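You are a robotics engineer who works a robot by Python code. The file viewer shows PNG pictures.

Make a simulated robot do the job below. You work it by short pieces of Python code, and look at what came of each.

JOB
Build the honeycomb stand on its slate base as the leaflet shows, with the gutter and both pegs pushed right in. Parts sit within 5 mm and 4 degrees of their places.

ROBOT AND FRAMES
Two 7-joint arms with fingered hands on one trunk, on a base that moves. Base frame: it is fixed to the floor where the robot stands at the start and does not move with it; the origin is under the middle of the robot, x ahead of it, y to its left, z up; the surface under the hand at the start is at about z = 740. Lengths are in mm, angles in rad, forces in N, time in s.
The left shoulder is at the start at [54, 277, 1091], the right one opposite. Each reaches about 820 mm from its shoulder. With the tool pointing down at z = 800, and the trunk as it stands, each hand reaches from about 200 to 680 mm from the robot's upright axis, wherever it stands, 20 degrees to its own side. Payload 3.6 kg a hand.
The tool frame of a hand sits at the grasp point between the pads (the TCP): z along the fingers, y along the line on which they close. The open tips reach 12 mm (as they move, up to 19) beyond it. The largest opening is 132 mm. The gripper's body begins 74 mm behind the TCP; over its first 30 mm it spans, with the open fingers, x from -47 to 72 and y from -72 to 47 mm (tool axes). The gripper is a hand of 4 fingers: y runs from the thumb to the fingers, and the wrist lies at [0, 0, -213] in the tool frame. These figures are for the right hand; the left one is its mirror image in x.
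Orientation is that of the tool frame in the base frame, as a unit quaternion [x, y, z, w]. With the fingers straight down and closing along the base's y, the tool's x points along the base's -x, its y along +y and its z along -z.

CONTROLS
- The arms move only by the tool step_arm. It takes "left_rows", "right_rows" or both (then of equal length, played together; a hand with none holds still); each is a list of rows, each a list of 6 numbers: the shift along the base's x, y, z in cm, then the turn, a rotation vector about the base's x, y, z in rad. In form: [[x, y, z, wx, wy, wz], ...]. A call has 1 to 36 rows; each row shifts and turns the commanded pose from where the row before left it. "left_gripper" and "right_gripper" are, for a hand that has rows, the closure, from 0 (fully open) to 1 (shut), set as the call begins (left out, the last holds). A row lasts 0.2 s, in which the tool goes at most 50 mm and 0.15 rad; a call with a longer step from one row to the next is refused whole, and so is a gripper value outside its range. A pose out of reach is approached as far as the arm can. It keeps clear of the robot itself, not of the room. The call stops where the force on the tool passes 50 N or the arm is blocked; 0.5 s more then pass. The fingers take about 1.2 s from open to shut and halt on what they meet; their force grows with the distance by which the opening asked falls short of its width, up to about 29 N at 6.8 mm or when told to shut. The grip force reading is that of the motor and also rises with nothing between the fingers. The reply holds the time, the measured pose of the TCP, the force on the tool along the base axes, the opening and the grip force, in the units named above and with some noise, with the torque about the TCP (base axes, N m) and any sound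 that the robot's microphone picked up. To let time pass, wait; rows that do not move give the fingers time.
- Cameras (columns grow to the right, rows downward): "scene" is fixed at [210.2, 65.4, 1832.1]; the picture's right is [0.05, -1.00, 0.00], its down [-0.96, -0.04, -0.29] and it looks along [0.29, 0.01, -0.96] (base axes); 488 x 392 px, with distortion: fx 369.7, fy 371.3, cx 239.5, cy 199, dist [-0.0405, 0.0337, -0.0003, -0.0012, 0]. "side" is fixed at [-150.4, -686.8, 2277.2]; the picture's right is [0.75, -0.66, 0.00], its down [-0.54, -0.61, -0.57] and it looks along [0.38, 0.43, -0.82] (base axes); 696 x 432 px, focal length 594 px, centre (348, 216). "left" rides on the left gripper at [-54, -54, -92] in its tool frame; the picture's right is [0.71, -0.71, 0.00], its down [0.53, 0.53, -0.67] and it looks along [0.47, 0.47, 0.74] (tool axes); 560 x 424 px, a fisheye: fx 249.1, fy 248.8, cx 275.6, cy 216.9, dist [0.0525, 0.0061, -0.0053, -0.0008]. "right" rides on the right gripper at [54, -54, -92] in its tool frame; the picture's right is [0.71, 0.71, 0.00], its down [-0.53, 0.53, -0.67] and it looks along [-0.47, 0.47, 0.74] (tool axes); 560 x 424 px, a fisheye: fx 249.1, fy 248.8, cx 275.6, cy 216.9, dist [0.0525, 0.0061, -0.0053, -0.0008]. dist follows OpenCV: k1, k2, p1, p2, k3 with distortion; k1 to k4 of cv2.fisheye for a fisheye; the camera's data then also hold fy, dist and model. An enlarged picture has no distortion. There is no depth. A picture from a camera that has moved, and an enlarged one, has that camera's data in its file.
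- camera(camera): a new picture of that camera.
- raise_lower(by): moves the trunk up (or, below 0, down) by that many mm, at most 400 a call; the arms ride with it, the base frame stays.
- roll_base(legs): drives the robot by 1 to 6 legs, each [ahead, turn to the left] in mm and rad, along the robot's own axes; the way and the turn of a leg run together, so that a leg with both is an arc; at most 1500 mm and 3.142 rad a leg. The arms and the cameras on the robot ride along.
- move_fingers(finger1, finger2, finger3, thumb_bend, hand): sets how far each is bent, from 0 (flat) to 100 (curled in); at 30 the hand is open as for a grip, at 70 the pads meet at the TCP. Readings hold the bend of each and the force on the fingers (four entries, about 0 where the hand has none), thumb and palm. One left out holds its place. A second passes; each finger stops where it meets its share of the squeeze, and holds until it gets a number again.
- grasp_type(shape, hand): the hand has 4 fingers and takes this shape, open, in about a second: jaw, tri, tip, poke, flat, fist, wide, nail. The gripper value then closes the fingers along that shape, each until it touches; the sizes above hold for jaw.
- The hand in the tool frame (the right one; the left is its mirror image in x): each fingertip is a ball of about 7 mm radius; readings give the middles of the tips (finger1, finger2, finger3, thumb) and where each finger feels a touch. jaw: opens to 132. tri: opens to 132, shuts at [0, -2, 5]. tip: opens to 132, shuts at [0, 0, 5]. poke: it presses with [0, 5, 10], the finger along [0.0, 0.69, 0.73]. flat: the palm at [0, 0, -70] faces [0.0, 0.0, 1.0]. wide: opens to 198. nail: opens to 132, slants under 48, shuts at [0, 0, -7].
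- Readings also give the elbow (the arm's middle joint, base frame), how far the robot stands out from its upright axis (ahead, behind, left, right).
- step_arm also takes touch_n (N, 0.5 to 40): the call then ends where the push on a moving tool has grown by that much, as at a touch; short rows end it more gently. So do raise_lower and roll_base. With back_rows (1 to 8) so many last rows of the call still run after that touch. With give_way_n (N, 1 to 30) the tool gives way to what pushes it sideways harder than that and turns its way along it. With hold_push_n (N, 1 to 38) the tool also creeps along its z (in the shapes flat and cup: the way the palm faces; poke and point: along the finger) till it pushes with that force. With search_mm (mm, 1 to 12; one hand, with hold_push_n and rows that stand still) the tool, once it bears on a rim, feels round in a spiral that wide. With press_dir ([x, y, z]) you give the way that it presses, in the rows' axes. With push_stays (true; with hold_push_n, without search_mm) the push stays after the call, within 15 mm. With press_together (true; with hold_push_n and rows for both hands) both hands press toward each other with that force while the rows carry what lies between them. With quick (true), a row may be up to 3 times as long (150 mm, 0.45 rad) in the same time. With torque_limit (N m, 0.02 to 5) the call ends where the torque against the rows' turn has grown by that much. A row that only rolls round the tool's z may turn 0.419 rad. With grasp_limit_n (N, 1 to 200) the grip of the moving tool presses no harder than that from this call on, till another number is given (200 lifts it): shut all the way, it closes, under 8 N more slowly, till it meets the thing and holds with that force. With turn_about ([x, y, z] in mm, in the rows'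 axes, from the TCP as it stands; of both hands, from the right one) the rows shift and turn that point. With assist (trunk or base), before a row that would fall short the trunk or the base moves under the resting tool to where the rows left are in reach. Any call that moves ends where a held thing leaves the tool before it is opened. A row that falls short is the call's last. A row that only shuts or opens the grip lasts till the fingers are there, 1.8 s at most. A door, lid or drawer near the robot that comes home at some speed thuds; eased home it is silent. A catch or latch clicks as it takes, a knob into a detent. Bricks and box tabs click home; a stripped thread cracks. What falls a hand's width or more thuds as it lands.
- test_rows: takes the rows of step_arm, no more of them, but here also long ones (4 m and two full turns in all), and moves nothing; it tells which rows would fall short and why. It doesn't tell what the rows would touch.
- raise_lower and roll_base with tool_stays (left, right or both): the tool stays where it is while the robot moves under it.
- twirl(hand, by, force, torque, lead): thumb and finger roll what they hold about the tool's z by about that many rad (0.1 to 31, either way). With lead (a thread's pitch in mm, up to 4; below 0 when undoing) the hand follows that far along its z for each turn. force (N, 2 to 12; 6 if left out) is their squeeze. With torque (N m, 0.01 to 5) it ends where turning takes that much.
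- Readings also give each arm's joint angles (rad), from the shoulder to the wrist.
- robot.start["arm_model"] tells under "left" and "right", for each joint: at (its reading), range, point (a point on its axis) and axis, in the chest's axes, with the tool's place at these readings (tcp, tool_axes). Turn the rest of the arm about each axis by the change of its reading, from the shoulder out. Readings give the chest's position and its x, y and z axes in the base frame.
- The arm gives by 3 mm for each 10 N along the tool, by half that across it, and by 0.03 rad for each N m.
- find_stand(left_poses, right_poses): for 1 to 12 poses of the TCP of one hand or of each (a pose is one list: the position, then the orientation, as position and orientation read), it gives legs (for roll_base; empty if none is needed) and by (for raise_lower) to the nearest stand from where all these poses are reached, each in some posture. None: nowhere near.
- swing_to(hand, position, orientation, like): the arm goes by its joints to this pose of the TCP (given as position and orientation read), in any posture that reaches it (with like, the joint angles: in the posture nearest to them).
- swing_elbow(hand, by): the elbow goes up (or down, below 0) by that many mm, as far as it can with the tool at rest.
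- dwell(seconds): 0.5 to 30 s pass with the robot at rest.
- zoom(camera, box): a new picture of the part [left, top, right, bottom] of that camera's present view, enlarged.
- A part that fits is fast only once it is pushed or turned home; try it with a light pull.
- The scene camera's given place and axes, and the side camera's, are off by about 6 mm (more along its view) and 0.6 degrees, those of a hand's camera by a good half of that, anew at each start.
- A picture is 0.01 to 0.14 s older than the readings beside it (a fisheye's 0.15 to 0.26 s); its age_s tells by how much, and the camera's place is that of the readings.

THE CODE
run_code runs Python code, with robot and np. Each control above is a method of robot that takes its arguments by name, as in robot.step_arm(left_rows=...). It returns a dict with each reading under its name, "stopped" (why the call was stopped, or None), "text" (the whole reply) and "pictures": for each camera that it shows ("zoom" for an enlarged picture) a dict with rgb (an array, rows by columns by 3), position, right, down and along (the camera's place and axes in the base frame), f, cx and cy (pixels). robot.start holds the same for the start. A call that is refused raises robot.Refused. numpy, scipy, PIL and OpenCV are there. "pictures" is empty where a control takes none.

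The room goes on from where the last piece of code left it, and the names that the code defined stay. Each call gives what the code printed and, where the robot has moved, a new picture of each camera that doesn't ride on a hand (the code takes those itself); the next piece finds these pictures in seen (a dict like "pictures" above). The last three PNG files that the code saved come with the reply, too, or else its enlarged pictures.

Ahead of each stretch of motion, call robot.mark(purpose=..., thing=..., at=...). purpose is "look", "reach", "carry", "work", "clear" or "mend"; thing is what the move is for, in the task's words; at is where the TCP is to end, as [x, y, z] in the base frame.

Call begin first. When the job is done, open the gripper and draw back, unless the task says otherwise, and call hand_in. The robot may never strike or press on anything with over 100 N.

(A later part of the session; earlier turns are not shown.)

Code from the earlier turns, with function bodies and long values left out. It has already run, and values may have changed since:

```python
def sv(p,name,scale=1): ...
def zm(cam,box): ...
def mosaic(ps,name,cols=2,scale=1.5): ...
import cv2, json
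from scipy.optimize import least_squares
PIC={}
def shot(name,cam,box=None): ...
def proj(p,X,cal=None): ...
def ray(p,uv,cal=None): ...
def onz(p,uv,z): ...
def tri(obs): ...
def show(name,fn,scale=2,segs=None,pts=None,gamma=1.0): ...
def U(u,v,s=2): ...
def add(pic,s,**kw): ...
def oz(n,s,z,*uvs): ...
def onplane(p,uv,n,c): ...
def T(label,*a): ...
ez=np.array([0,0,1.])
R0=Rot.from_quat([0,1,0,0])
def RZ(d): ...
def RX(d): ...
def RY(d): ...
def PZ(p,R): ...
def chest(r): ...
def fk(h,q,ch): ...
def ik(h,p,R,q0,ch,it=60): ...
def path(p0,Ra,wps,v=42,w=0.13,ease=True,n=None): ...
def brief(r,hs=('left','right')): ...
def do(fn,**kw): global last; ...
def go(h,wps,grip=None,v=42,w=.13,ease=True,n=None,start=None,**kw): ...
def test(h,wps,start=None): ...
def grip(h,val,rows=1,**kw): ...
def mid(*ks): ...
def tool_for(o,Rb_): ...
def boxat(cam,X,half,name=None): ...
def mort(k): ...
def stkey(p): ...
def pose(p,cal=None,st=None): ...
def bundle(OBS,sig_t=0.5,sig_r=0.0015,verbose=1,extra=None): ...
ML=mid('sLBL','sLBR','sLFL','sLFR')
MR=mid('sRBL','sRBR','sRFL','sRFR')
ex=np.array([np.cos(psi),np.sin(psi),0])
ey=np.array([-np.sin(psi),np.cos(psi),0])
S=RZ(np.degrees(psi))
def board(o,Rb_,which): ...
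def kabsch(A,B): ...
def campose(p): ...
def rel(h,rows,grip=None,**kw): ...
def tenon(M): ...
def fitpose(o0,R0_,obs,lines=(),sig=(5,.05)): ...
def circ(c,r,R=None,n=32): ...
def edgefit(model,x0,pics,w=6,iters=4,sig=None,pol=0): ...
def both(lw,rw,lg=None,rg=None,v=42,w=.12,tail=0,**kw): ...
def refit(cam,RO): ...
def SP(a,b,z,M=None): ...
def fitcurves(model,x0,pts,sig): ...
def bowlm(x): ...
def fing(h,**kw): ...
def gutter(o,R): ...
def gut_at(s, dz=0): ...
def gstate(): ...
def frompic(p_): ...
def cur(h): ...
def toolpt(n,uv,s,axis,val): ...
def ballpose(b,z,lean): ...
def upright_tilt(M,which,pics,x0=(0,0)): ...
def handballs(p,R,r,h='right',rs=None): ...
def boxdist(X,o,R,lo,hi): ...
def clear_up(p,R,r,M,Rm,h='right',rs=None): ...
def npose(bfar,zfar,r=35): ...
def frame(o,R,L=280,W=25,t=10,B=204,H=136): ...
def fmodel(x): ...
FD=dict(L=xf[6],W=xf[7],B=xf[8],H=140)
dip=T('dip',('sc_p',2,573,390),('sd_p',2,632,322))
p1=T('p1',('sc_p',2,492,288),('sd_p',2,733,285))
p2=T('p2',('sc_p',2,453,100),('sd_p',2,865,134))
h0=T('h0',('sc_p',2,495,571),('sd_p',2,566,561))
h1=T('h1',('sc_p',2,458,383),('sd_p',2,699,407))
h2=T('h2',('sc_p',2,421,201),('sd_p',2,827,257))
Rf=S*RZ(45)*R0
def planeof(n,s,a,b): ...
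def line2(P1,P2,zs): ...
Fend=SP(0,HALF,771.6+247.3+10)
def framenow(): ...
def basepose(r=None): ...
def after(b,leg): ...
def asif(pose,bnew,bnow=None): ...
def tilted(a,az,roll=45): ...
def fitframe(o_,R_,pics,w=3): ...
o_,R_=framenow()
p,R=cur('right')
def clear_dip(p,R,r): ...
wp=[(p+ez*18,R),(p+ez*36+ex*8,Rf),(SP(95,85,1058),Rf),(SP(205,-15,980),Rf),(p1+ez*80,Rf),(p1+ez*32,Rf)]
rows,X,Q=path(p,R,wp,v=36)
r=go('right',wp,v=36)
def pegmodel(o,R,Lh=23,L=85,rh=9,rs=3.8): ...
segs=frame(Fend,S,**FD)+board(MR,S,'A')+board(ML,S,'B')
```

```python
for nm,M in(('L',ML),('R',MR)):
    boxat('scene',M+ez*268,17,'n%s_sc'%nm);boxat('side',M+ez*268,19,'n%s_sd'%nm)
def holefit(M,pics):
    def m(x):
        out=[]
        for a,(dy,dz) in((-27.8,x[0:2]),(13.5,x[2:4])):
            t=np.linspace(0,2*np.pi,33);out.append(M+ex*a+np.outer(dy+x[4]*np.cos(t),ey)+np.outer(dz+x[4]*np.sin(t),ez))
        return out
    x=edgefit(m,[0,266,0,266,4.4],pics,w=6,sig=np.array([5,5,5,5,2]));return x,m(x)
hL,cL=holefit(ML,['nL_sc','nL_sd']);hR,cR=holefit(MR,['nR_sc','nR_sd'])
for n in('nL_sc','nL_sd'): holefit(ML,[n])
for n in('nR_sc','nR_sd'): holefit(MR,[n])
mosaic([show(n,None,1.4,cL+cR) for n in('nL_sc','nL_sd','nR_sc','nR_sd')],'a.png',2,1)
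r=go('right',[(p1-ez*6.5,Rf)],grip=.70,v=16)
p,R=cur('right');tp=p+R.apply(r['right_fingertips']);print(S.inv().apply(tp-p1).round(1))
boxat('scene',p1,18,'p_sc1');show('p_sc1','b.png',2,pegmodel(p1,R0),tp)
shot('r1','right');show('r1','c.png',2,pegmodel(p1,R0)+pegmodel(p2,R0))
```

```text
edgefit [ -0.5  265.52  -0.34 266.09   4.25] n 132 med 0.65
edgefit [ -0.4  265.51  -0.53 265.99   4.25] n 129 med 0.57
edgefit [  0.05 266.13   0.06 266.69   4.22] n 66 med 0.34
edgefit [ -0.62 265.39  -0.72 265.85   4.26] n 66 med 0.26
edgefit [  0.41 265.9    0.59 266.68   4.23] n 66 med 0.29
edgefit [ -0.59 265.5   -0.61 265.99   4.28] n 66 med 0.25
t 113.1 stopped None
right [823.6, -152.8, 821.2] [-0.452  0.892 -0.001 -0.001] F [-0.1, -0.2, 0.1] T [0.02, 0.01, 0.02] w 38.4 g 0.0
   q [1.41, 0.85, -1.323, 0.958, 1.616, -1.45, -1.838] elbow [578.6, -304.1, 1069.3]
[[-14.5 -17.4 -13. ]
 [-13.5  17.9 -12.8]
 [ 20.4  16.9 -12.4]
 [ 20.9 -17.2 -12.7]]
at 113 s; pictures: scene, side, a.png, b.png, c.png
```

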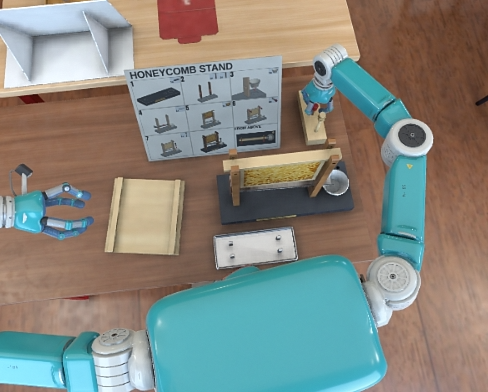

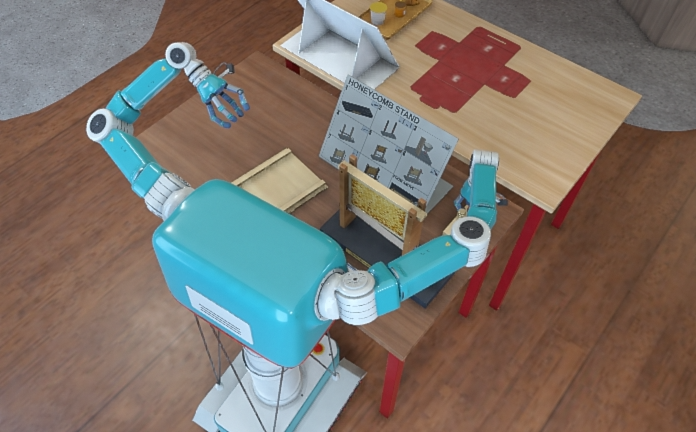

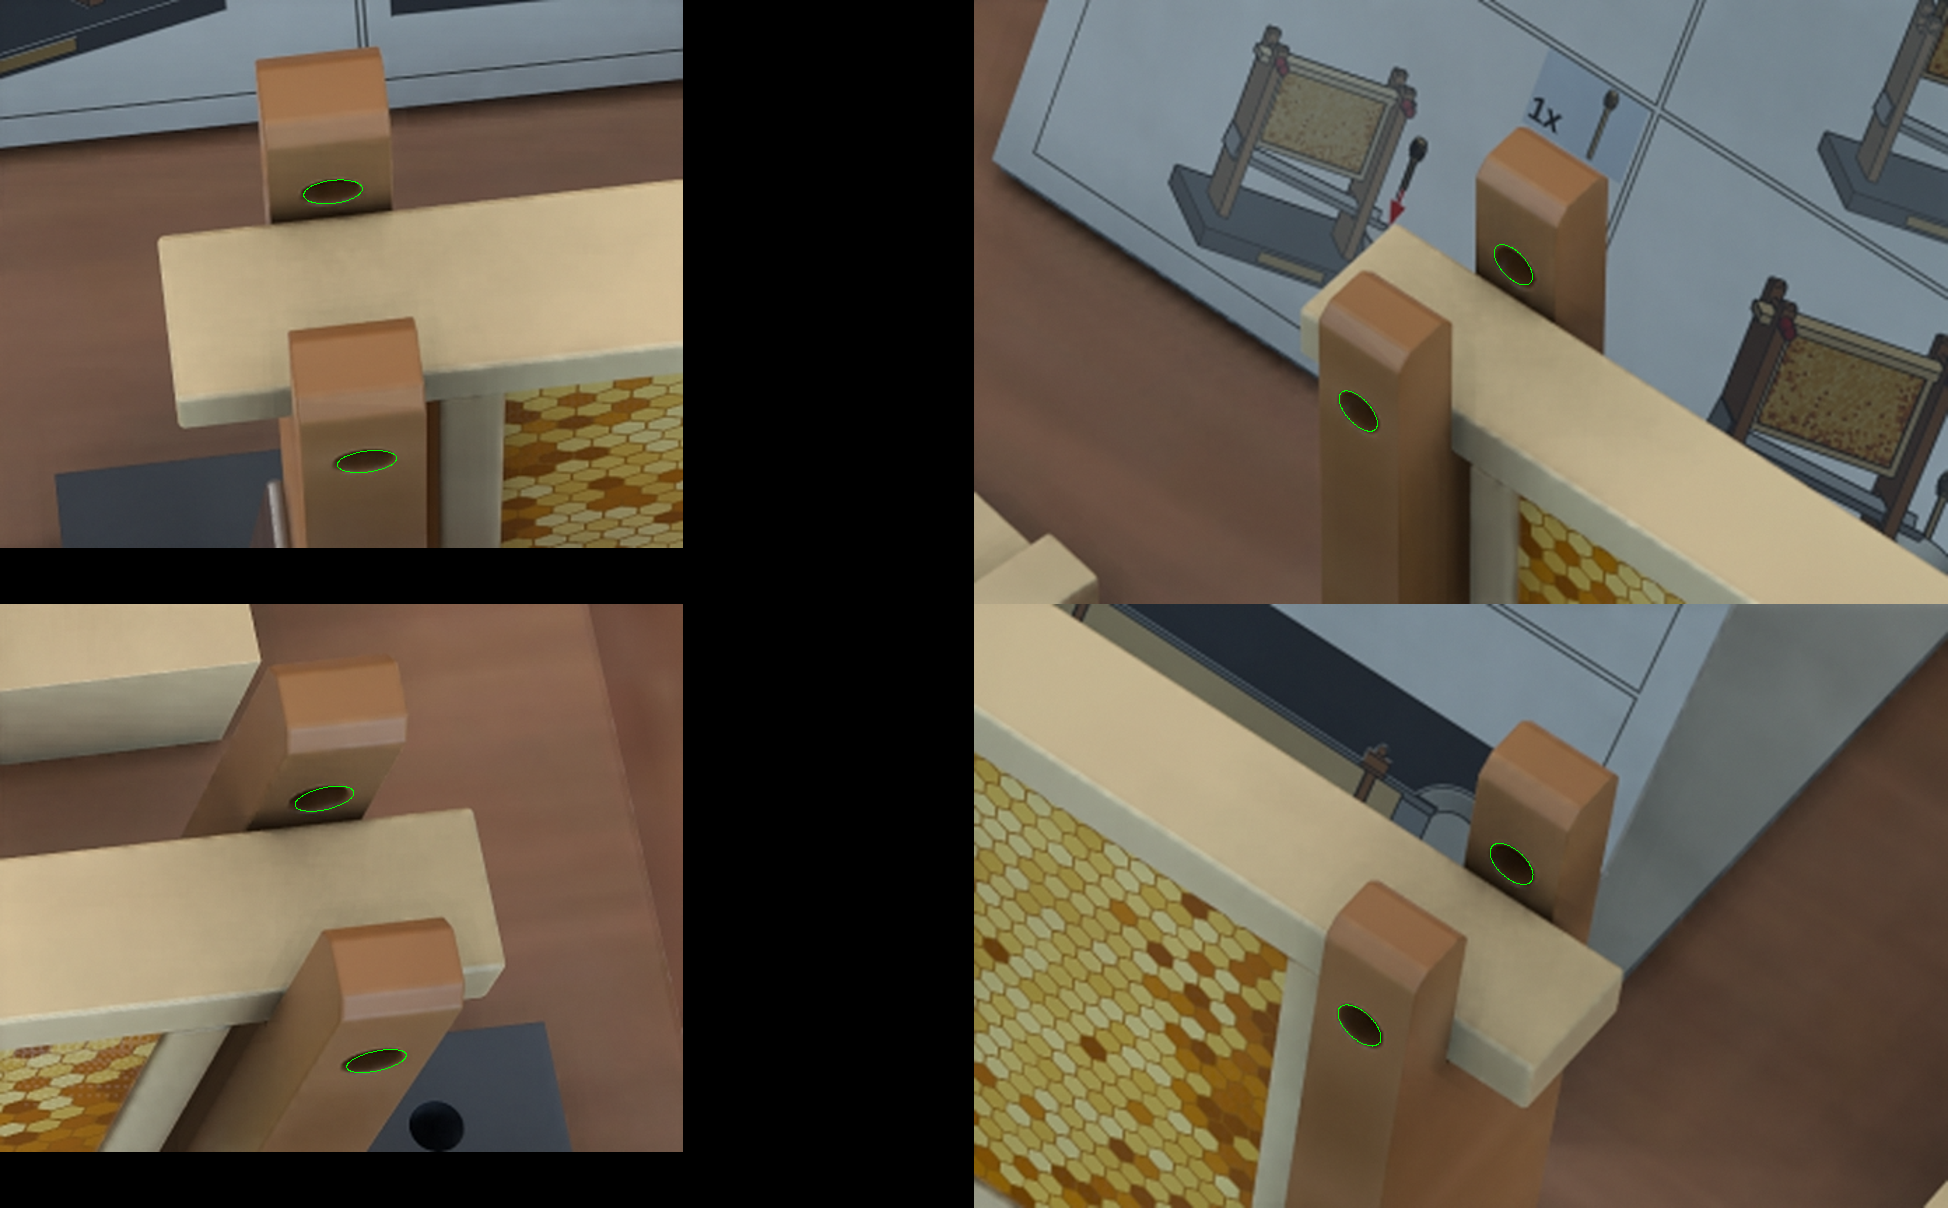

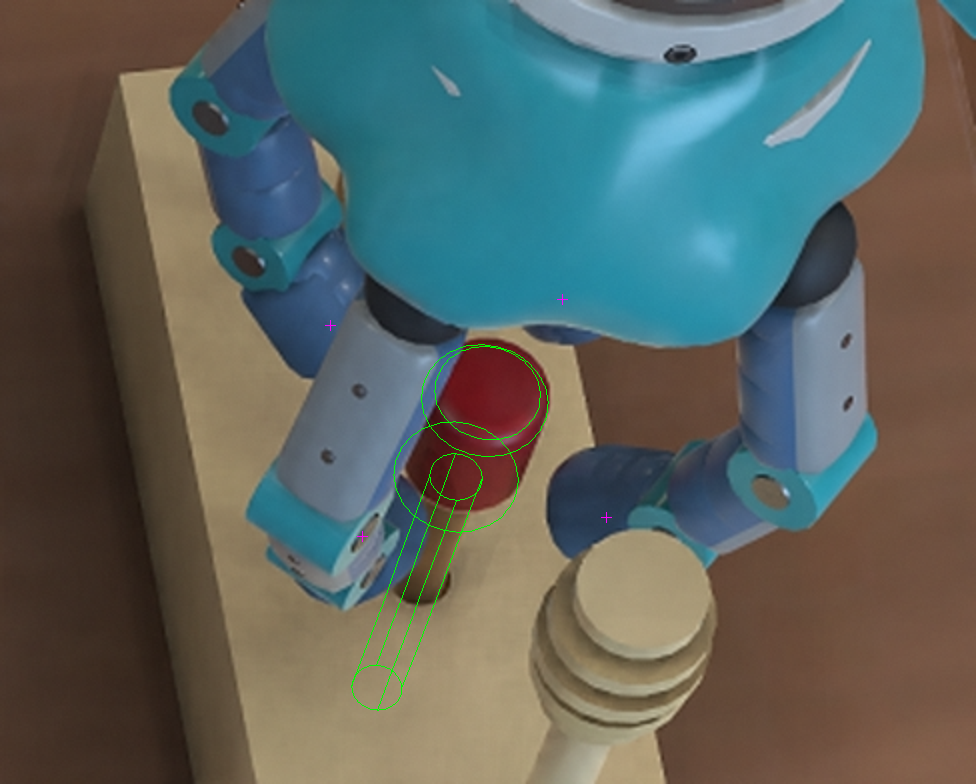

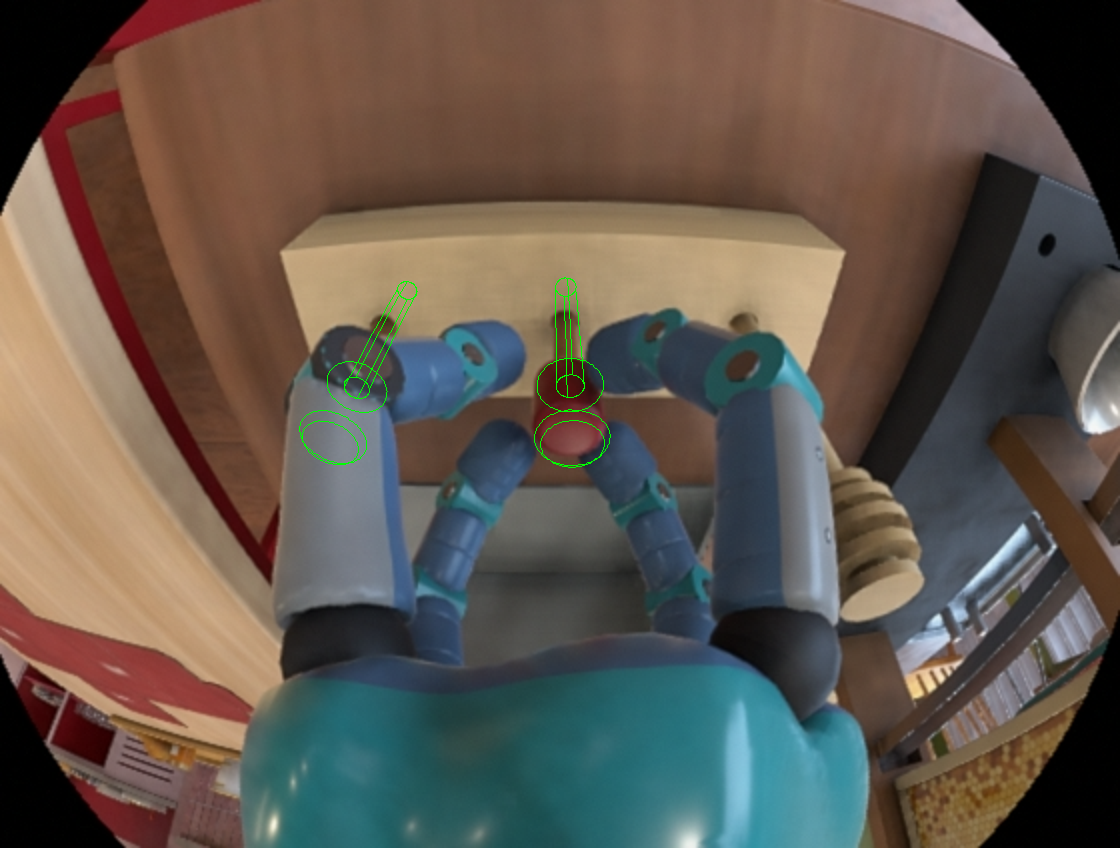

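```python
def silh(pic,c,ax,r,z0,z1,n=12):
    t=ray(PIC[pic],(10,10))[0];u=np.cross(ax,c-t);u/=np.linalg.norm(u)
    return [np.linspace(c+ax*z0+s*u*r,c+ax*z1+s*u*r,n) for s in(1,-1)]
def arc(pic,c,ax,r,sgn,n=14,a=1.2):
    t=ray(PIC[pic],(10,10))[0];v=(t-c)-((t-c)@ax)*ax;v/=np.linalg.norm(v);u=np.cross(ax,v);th=np.linspace(-a,a,n)
    return c+r*(sgn*np.outer(np.cos(th),v)+np.outer(np.sin(th),u))
def multifit(model,x0,pics,sig,w=5,iters=5):
    """model(x,pic)-> polylines"""
    x=np.array(x0,float);x0=x.copy()
    for it in range(iters):
        tg=[]
        for n in pics:
            p=PIC[n];im=cv2.GaussianBlur(p['rgb'].astype(np.float32),(0,0),1.0);H,W=im.shape[:2]
            for li,l in enumerate(model(x,n)):
                uv=proj(p,l);t=np.gradient(uv,axis=0);nn=np.c_[-t[:,1],t[:,0]];nn/=np.linalg.norm(nn,axis=1)[:,None];s=np.arange(-w,w+.01,.25)
                for k in range(len(uv)):
                    q=uv[k]+s[:,None]*nn[k]
                    if q.min()<1 or q[:,0].max()>W-2 or q[:,1].max()>H-2: continue
                    v=cv2.remap(im,q[None,:,0].astype(np.float32),q[None,:,1].astype(np.float32),cv2.INTER_LINEAR)[0]
                    g=np.linalg.norm(v[4:]-v[:-4],axis=1);j=g.argmax()
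                    if g[j]>3: tg.append((n,li,k,q[j+2],nn[k]))
        def res(x_):
            UV={n:[proj(PIC[n],l) for l in model(x_,n)] for n in pics}
            return np.r_[[(UV[n][li][k]-q)@nn for n,li,k,q,nn in tg],(x_-x0)/sig]
        x=least_squares(res,x,loss='cauchy',f_scale=.7).x;w=max(2,w*.65)
    print('multifit',x.round(2),'n',len(tg),'med',np.median(np.abs(res(x))).round(2));return x
def pm(P):
    def m(x,n):
        c=P+x[:3];ax=-ez;rh,Lh,rs=x[3:6]
        return silh(n,c,ax,rh,4,Lh-3)+silh(n,c,ax,rs,Lh+16,46)+[arc(n,c+ax*(Lh-.5),ax,rh-.3,1),arc(n,c+ax*1,ax,rh-.6,-1)]
    return m
xp=[multifit(pm(P),[0,0,0,8.5,19.5,3.5],['sc_p','sd_p','p_sc'],np.array([2,2,2,2,5,2])) for P in(p1,p2)]
mosaic([show('p_sc',None,2,pm(p1)(xp[0],'p_sc')+pm(p2)(xp[1],'p_sc')),show('sd_p',None,1.4,pm(p1)(xp[0],'sd_p')+pm(p2)(xp[1],'sd_p'))],'a.png',2,1)
```

```text
multifit [ 0.24 -0.17  1.68  8.85 20.33  3.55] n 228 med 0.24
multifit [ 0.05 -0.07  2.14  8.78 20.44  3.59] n 228 med 0.22
at 113 s; pictures: a.png
```

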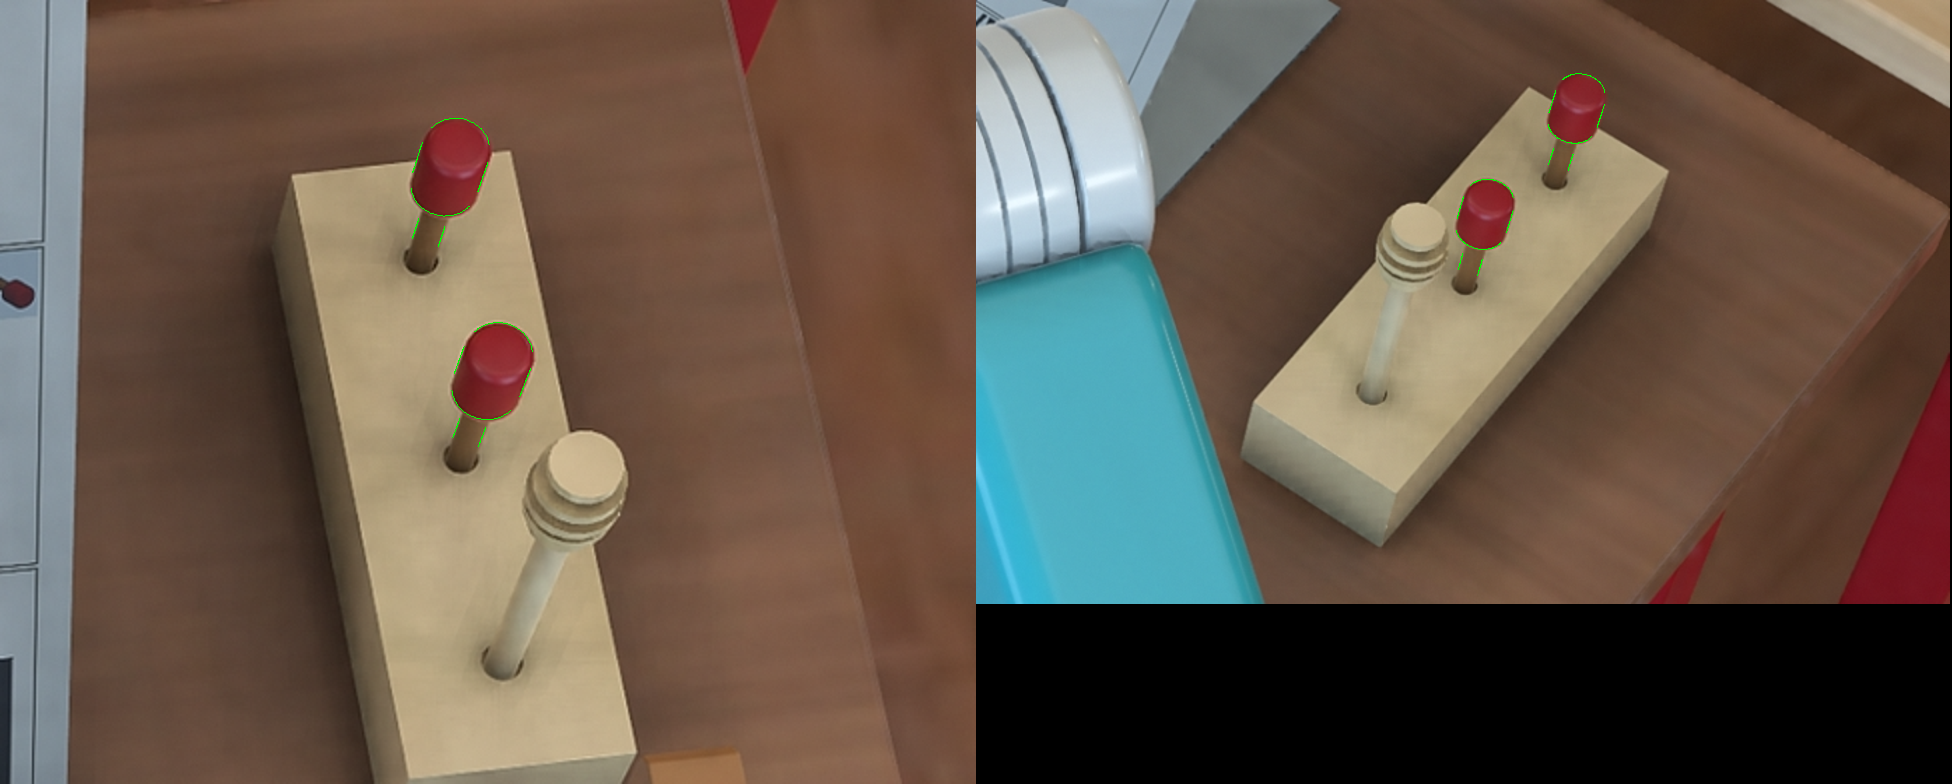

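```python
P1=p1+[.2,-.1,1.5];P2=p2+[0,-.1,1.8]
r=rel('right',[-ex*2.9+ez*5.2,[0,0,0]])
p,R=cur('right');tp=p+R.apply(r['right_fingertips']);print(S.inv().apply(tp-P1).round(1))
d=S.inv().apply(tp.mean(0)-P1);print(d)
if np.abs(d[:2]).max()<1.6 and -11<d[2]<-7:
    r=rel('right',[[0,0,0]]*4,grip=1.0,grasp_limit_n=20)
    p,R=cur('right');tp=p+R.apply(r['right_fingertips']);print(S.inv().apply(tp-P1).round(1),r['right_finger forces'],r.get('right_touch'))
PD=dict(Lh=20,L=82,rh=8.8,rs=3.55)
boxat('scene',p1,18,'p_sc1');show('p_sc1','b.png',2,pegmodel(P1,R0,**PD),tp)
boxat('right',P1-ez*25,55,'r1');show('r1','c.png',2,pegmodel(P1,R0,**PD))
```

```text
t 113.6 stopped None
right [820.4, -153.8, 827.3] [-0.452  0.892 -0.001  0.   ] F [0.0, -1.1, 0.3] T [-0.04, -0.02, 0.01] w 39.4 g 0.0
   q [1.414, 0.869, -1.319, 0.995, 1.616, -1.456, -1.819] elbow [579.0, -312.3, 1073.3]
[[-19.  -19.3  -8.6]
 [-18.   17.4  -8.5]
 [ 17.9  17.5  -8.5]
 [ 17.4 -18.6  -8.2]]
[-0.432 -0.739 -8.448]
t 115.8 stopped None
right [820.5, -153.8, 826.9] [-0.452  0.892 -0.001 -0.001] F [0.9, 0.0, -0.5] T [0.02, -0.04, -0.01] w 14.2 g 20.2
   q [1.412, 0.869, -1.319, 0.993, 1.618, -1.457, -1.82] elbow [580.9, -313.9, 1072.0]
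[[-9.1 -9.7 -7. ]
 [-9.7  8.6 -8.5]
 [ 7.9  8.2 -7.9]
 [ 7.7 -9.4 -6.7]] [17.8, 18.3, 17.5, 0.1, 18.6, 0.0] [[9.4, 0.1, 4.0], [0.9, 9.1, 5.2], [-8.7, -0.3, 3.8], [-0.2, -8.3, 3.6]]
at 116 s; pictures: scene, side, b.png, c.png
```

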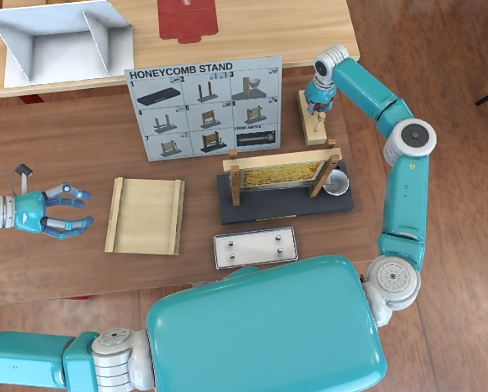

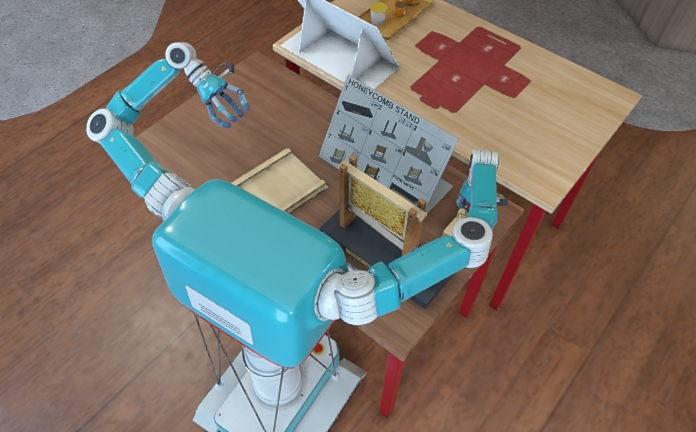

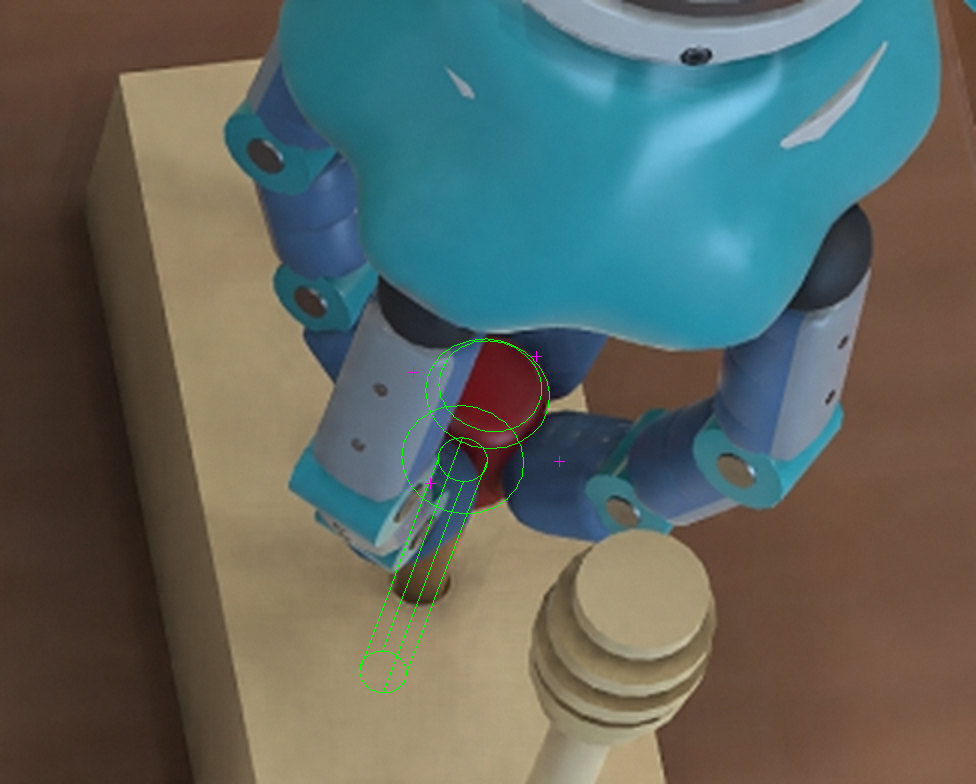

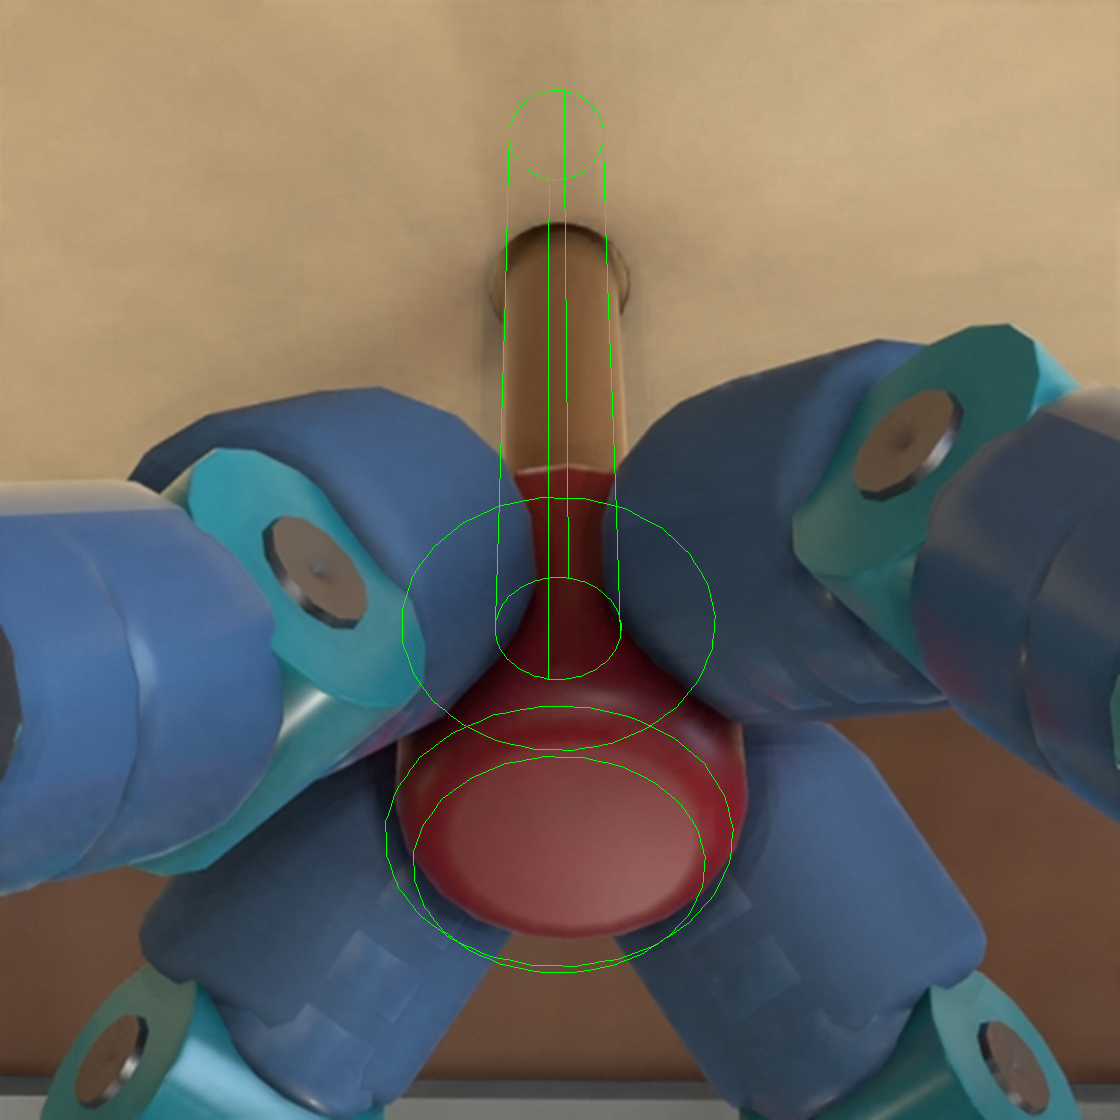

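```python
Rh=S*RY(-90)*RZ(45)*R0;print(Rh.apply([0,0,1]),Rh.apply([54,-54,0]))
HZ=771.6+265.7
p,R=cur('right');bN=basepose();print(bN)
def insway(M):
    return [(SP(-60,-215,1000),S*RY(-35)*RZ(45)*R0),(SP(-125,-120,1035),S*RY(-75)*RZ(45)*R0),(SP(-122,0,HZ,M),Rh),(SP(-45,0,HZ,M),Rh)]
import io,contextlib
def qtest(h,wps):
    with contextlib.redirect_stdout(io.StringIO()): r=test(h,wps)
    return r['text'].split('\n')[0][:330]
for b in([5,0,0],[-20,0,0],[-45,0,0],[-20,0,-.1],[5,0,-.15],[-70,0,0]):
    for nm,M in(('R',MR),('L',ML)):
        print(b,nm,qtest('right',[(p+ez*90,R)]+[asif(w,np.array(b,float)) for w in insway(M)]))
```

```text
[ 0.988  0.153 -0.   ] [ 11.719 -75.463  -0.   ]
[142.5    5.2    0.28]
[5, 0, 0] R right hand would fall short: row 13, 14, 15, 16 (row 13: joint 4 at its end (1 is at the shoulder); short by 15.0 mm and 0.07 rad; another posture of the arm reaches the last pose; with assist the robot looks for a place from which the rows are in reach)
[5, 0, 0] L right hand would fall short: row 14, 15, 16, 17, 18, 19, 20, 21, 22 (row 14: joint 4 at its end (1 is at the shoulder); short by 23.0 mm and 0.122 rad; another posture of the arm reaches the last pose; with assist the robot looks for a place from which the rows are in reach)
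[-20, 0, 0] R right hand would fall short: row 14, 15, 16 (row 14: joint 4 at its end (1 is at the shoulder); short by 26.0 mm and 0.105 rad; another posture of the arm reaches the last pose; with assist the robot looks for a place from which the rows are in reach)
[-20, 0, 0] L right hand would fall short: row 15, 16, 17, 18, 19, 20, 21 (row 15: joint 4 at its end (1 is at the shoulder); short by 22.0 mm and 0.052 rad; another posture of the arm reaches the last pose; with assist the robot looks for a place from which the rows are in reach)
[-45, 0, 0] R every row is in reach
[-45, 0, 0] L right hand would fall short: row 16, 17, 18 (row 16: joint 4 at its end (1 is at the shoulder); short by 7.0 mm and 0.0 rad; another posture of the arm reaches the last pose; with assist the robot looks for a place from which the rows are in reach)
[-20, 0, -0.1] R every row is in reach
[-20, 0, -0.1] L right hand would fall short: row 17, 18, 19 (row 17: joint 4 at its end (1 is at the shoulder); short by 39.0 mm and 0.035 rad; another posture of the arm reaches the last pose; with assist the robot looks for a place from which the rows are in reach)
[5, 0, -0.15] R right hand would fall short: row 15, 16 (row 15: joint 4 at its end (1 is at the shoulder); short by 7.0 mm and 0.017 rad; another posture of the arm reaches the last pose; with assist the robot looks for a place from which the rows are in reach)
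[5, 0, -0.15] L right hand would fall short: row 16, 17, 18, 19 (row 16: joint 4 at its end (1 is at the shoulder); short by 28.0 mm and 0.017 rad; another posture of the arm reaches the last pose; with assist the robot looks for a place from which the rows are in reach)
[-70, 0, 0] R every row is in reach
[-70, 0, 0] L every row is in reach
at 116 s; pictures: scene, side
```

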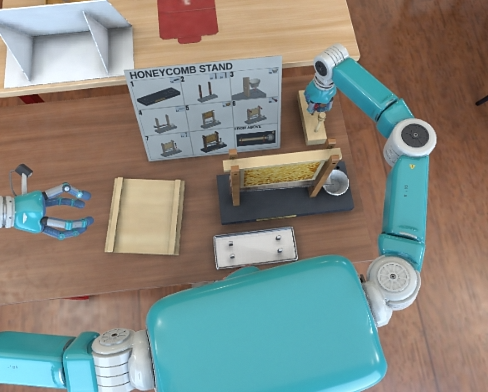

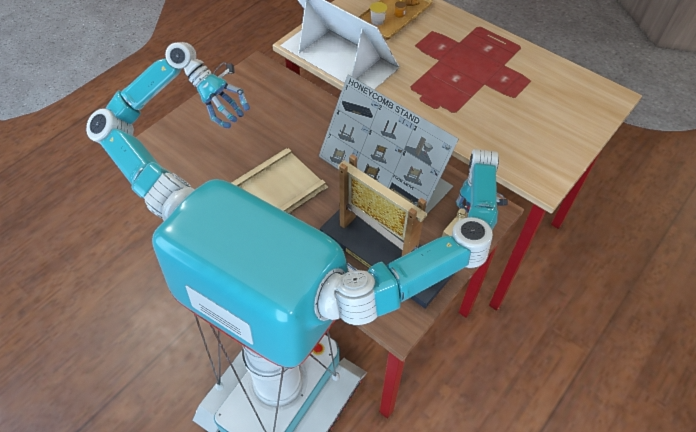

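```python
oz('rb',2,0,(1010,295),(778,585),(868,585));oz('lb',2.4,0,(610,965),(1120,440))
for b in(after(bN,[-210,-.28]),after(bN,[-210,-.28])+[6,15,0]):
    for nm,M in(('R',MR),('L',ML)):
        print(b,nm,qtest('right',[(p+ez*140,R)]+[asif(w,np.array(b,float)) for w in insway(M)]))
shot('sd0','side');shot('sc0','scene');shot('l0','left')
fl=[np.array([(x,y,0) for x,y in((-330,-260),(-330,220),(180,220),(180,-260),(-330,-260))],float)]
show('sd0','a.png',2,fl);show('l0','b.png',2,fl)
```

```text
rb (1010, 295) [-738.4 -307.8    0. ]
rb (778, 585) [-941.7  789.9    0. ]
rb (868, 585) [-1422.9   706.7     0. ]
lb (610, 965) [-740.7 -317.3    0. ]
lb (1120, 440) [ -419.6 -1940.4     0. ]
[-64.767 -24.008   0.   ] R every row is in reach
[-64.767 -24.008   0.   ] L every row is in reach
[-58.767  -9.008   0.   ] R every row is in reach
[-58.767  -9.008   0.   ] L every row is in reach
at 116 s; pictures: scene, side, a.png, b.png
```

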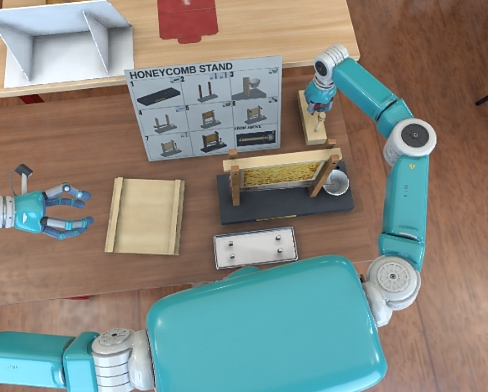

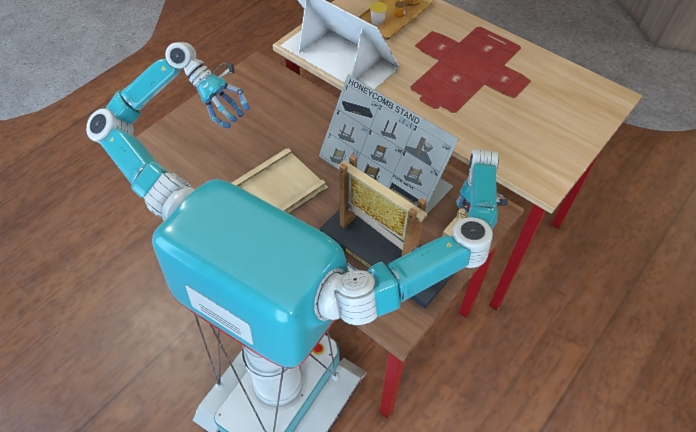

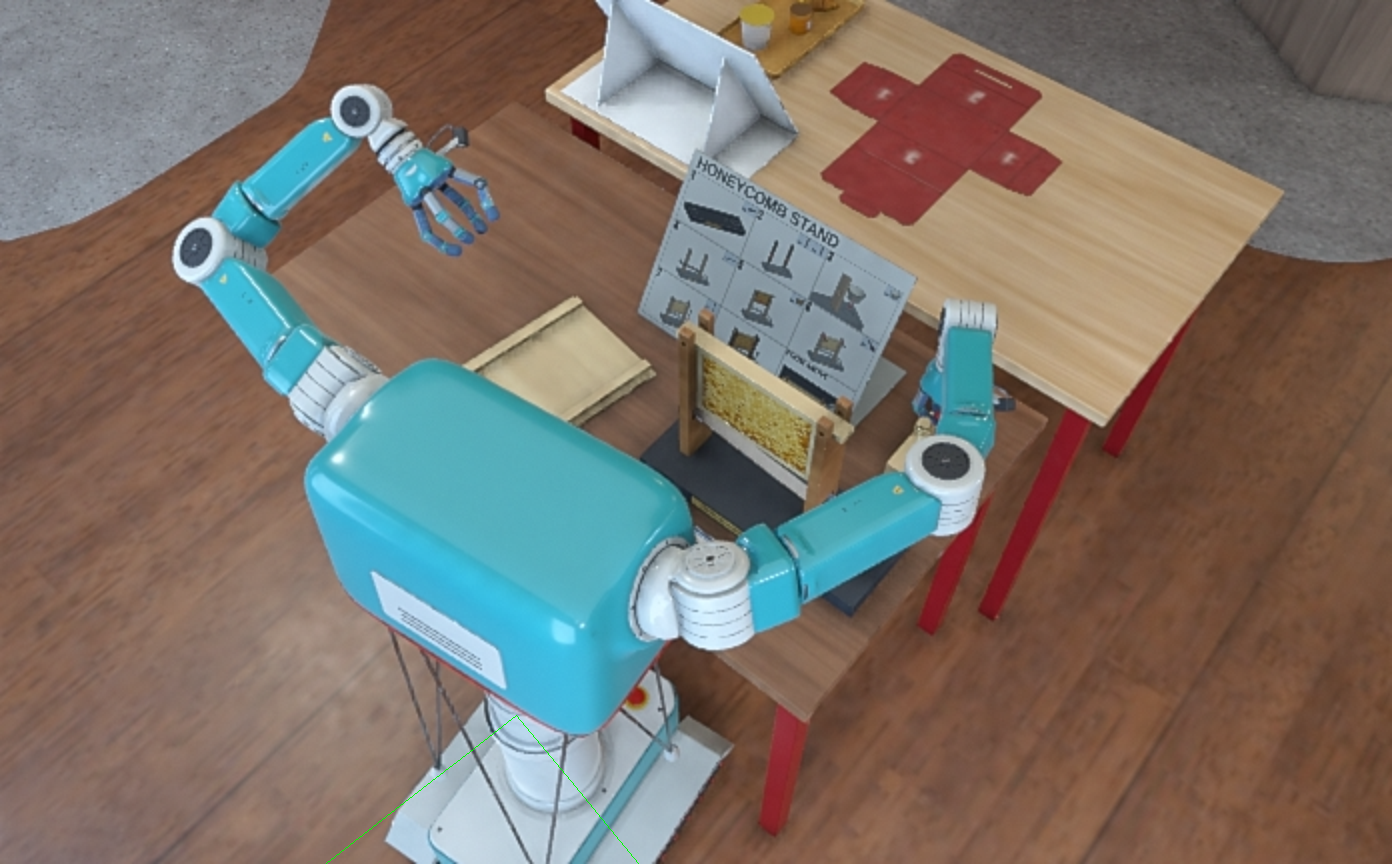

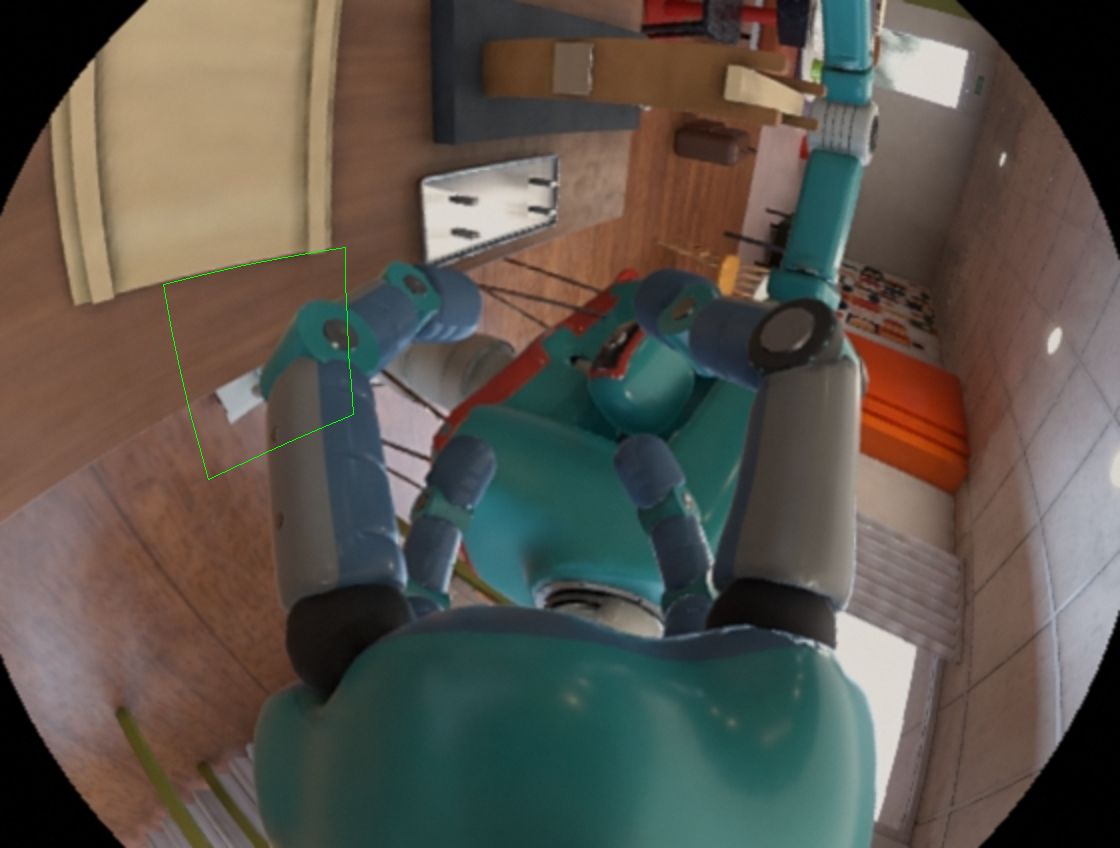

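```python
robot.mark(purpose='carry',thing='red peg',at=[float(v) for v in SP(-45,0,HZ)])
r=rel('right',[ez*4,ez*8,ez*10,ez*12,ez*20,ez*32,ez*34,ez*18])
print(r['right_finger forces'],r.get('right_touch'))
p,R=cur('right')
boxat('scene',p-ez*70,32,'k_sc');boxat('side',p-ez*70,36,'k_sd');boxat('right',p-ez*40,55,'k_r')
sg=pegmodel(p+R.apply([0,0,-2.6]),R,**PD)
mosaic([show('k_sc',None,1.6,sg,[h0,h1,h2]),show('k_sd',None,1.4,sg,[h0,h1,h2])],'a.png',2,1);show('k_r','b.png',2,sg)
```

```text
t 118.0 stopped None
right [821.3, -150.0, 966.5] [-0.452  0.892 -0.001 -0.001] F [0.1, 0.0, -0.1] T [0.0, -0.03, -0.04] w 14.2 g 19.6
   q [1.649, 0.913, -1.29, 0.937, 1.689, -1.705, -1.845] elbow [575.3, -303.2, 1142.3]
[17.8, 18.2, 17.6, 0.0, 18.5, 0.0] [[8.4, 0.5, 3.8], [0.4, 9.6, 5.3], [-8.6, -0.5, 4.1], [0.1, -7.9, 3.9]]
at 118 s; pictures: scene, side, a.png, b.png
```

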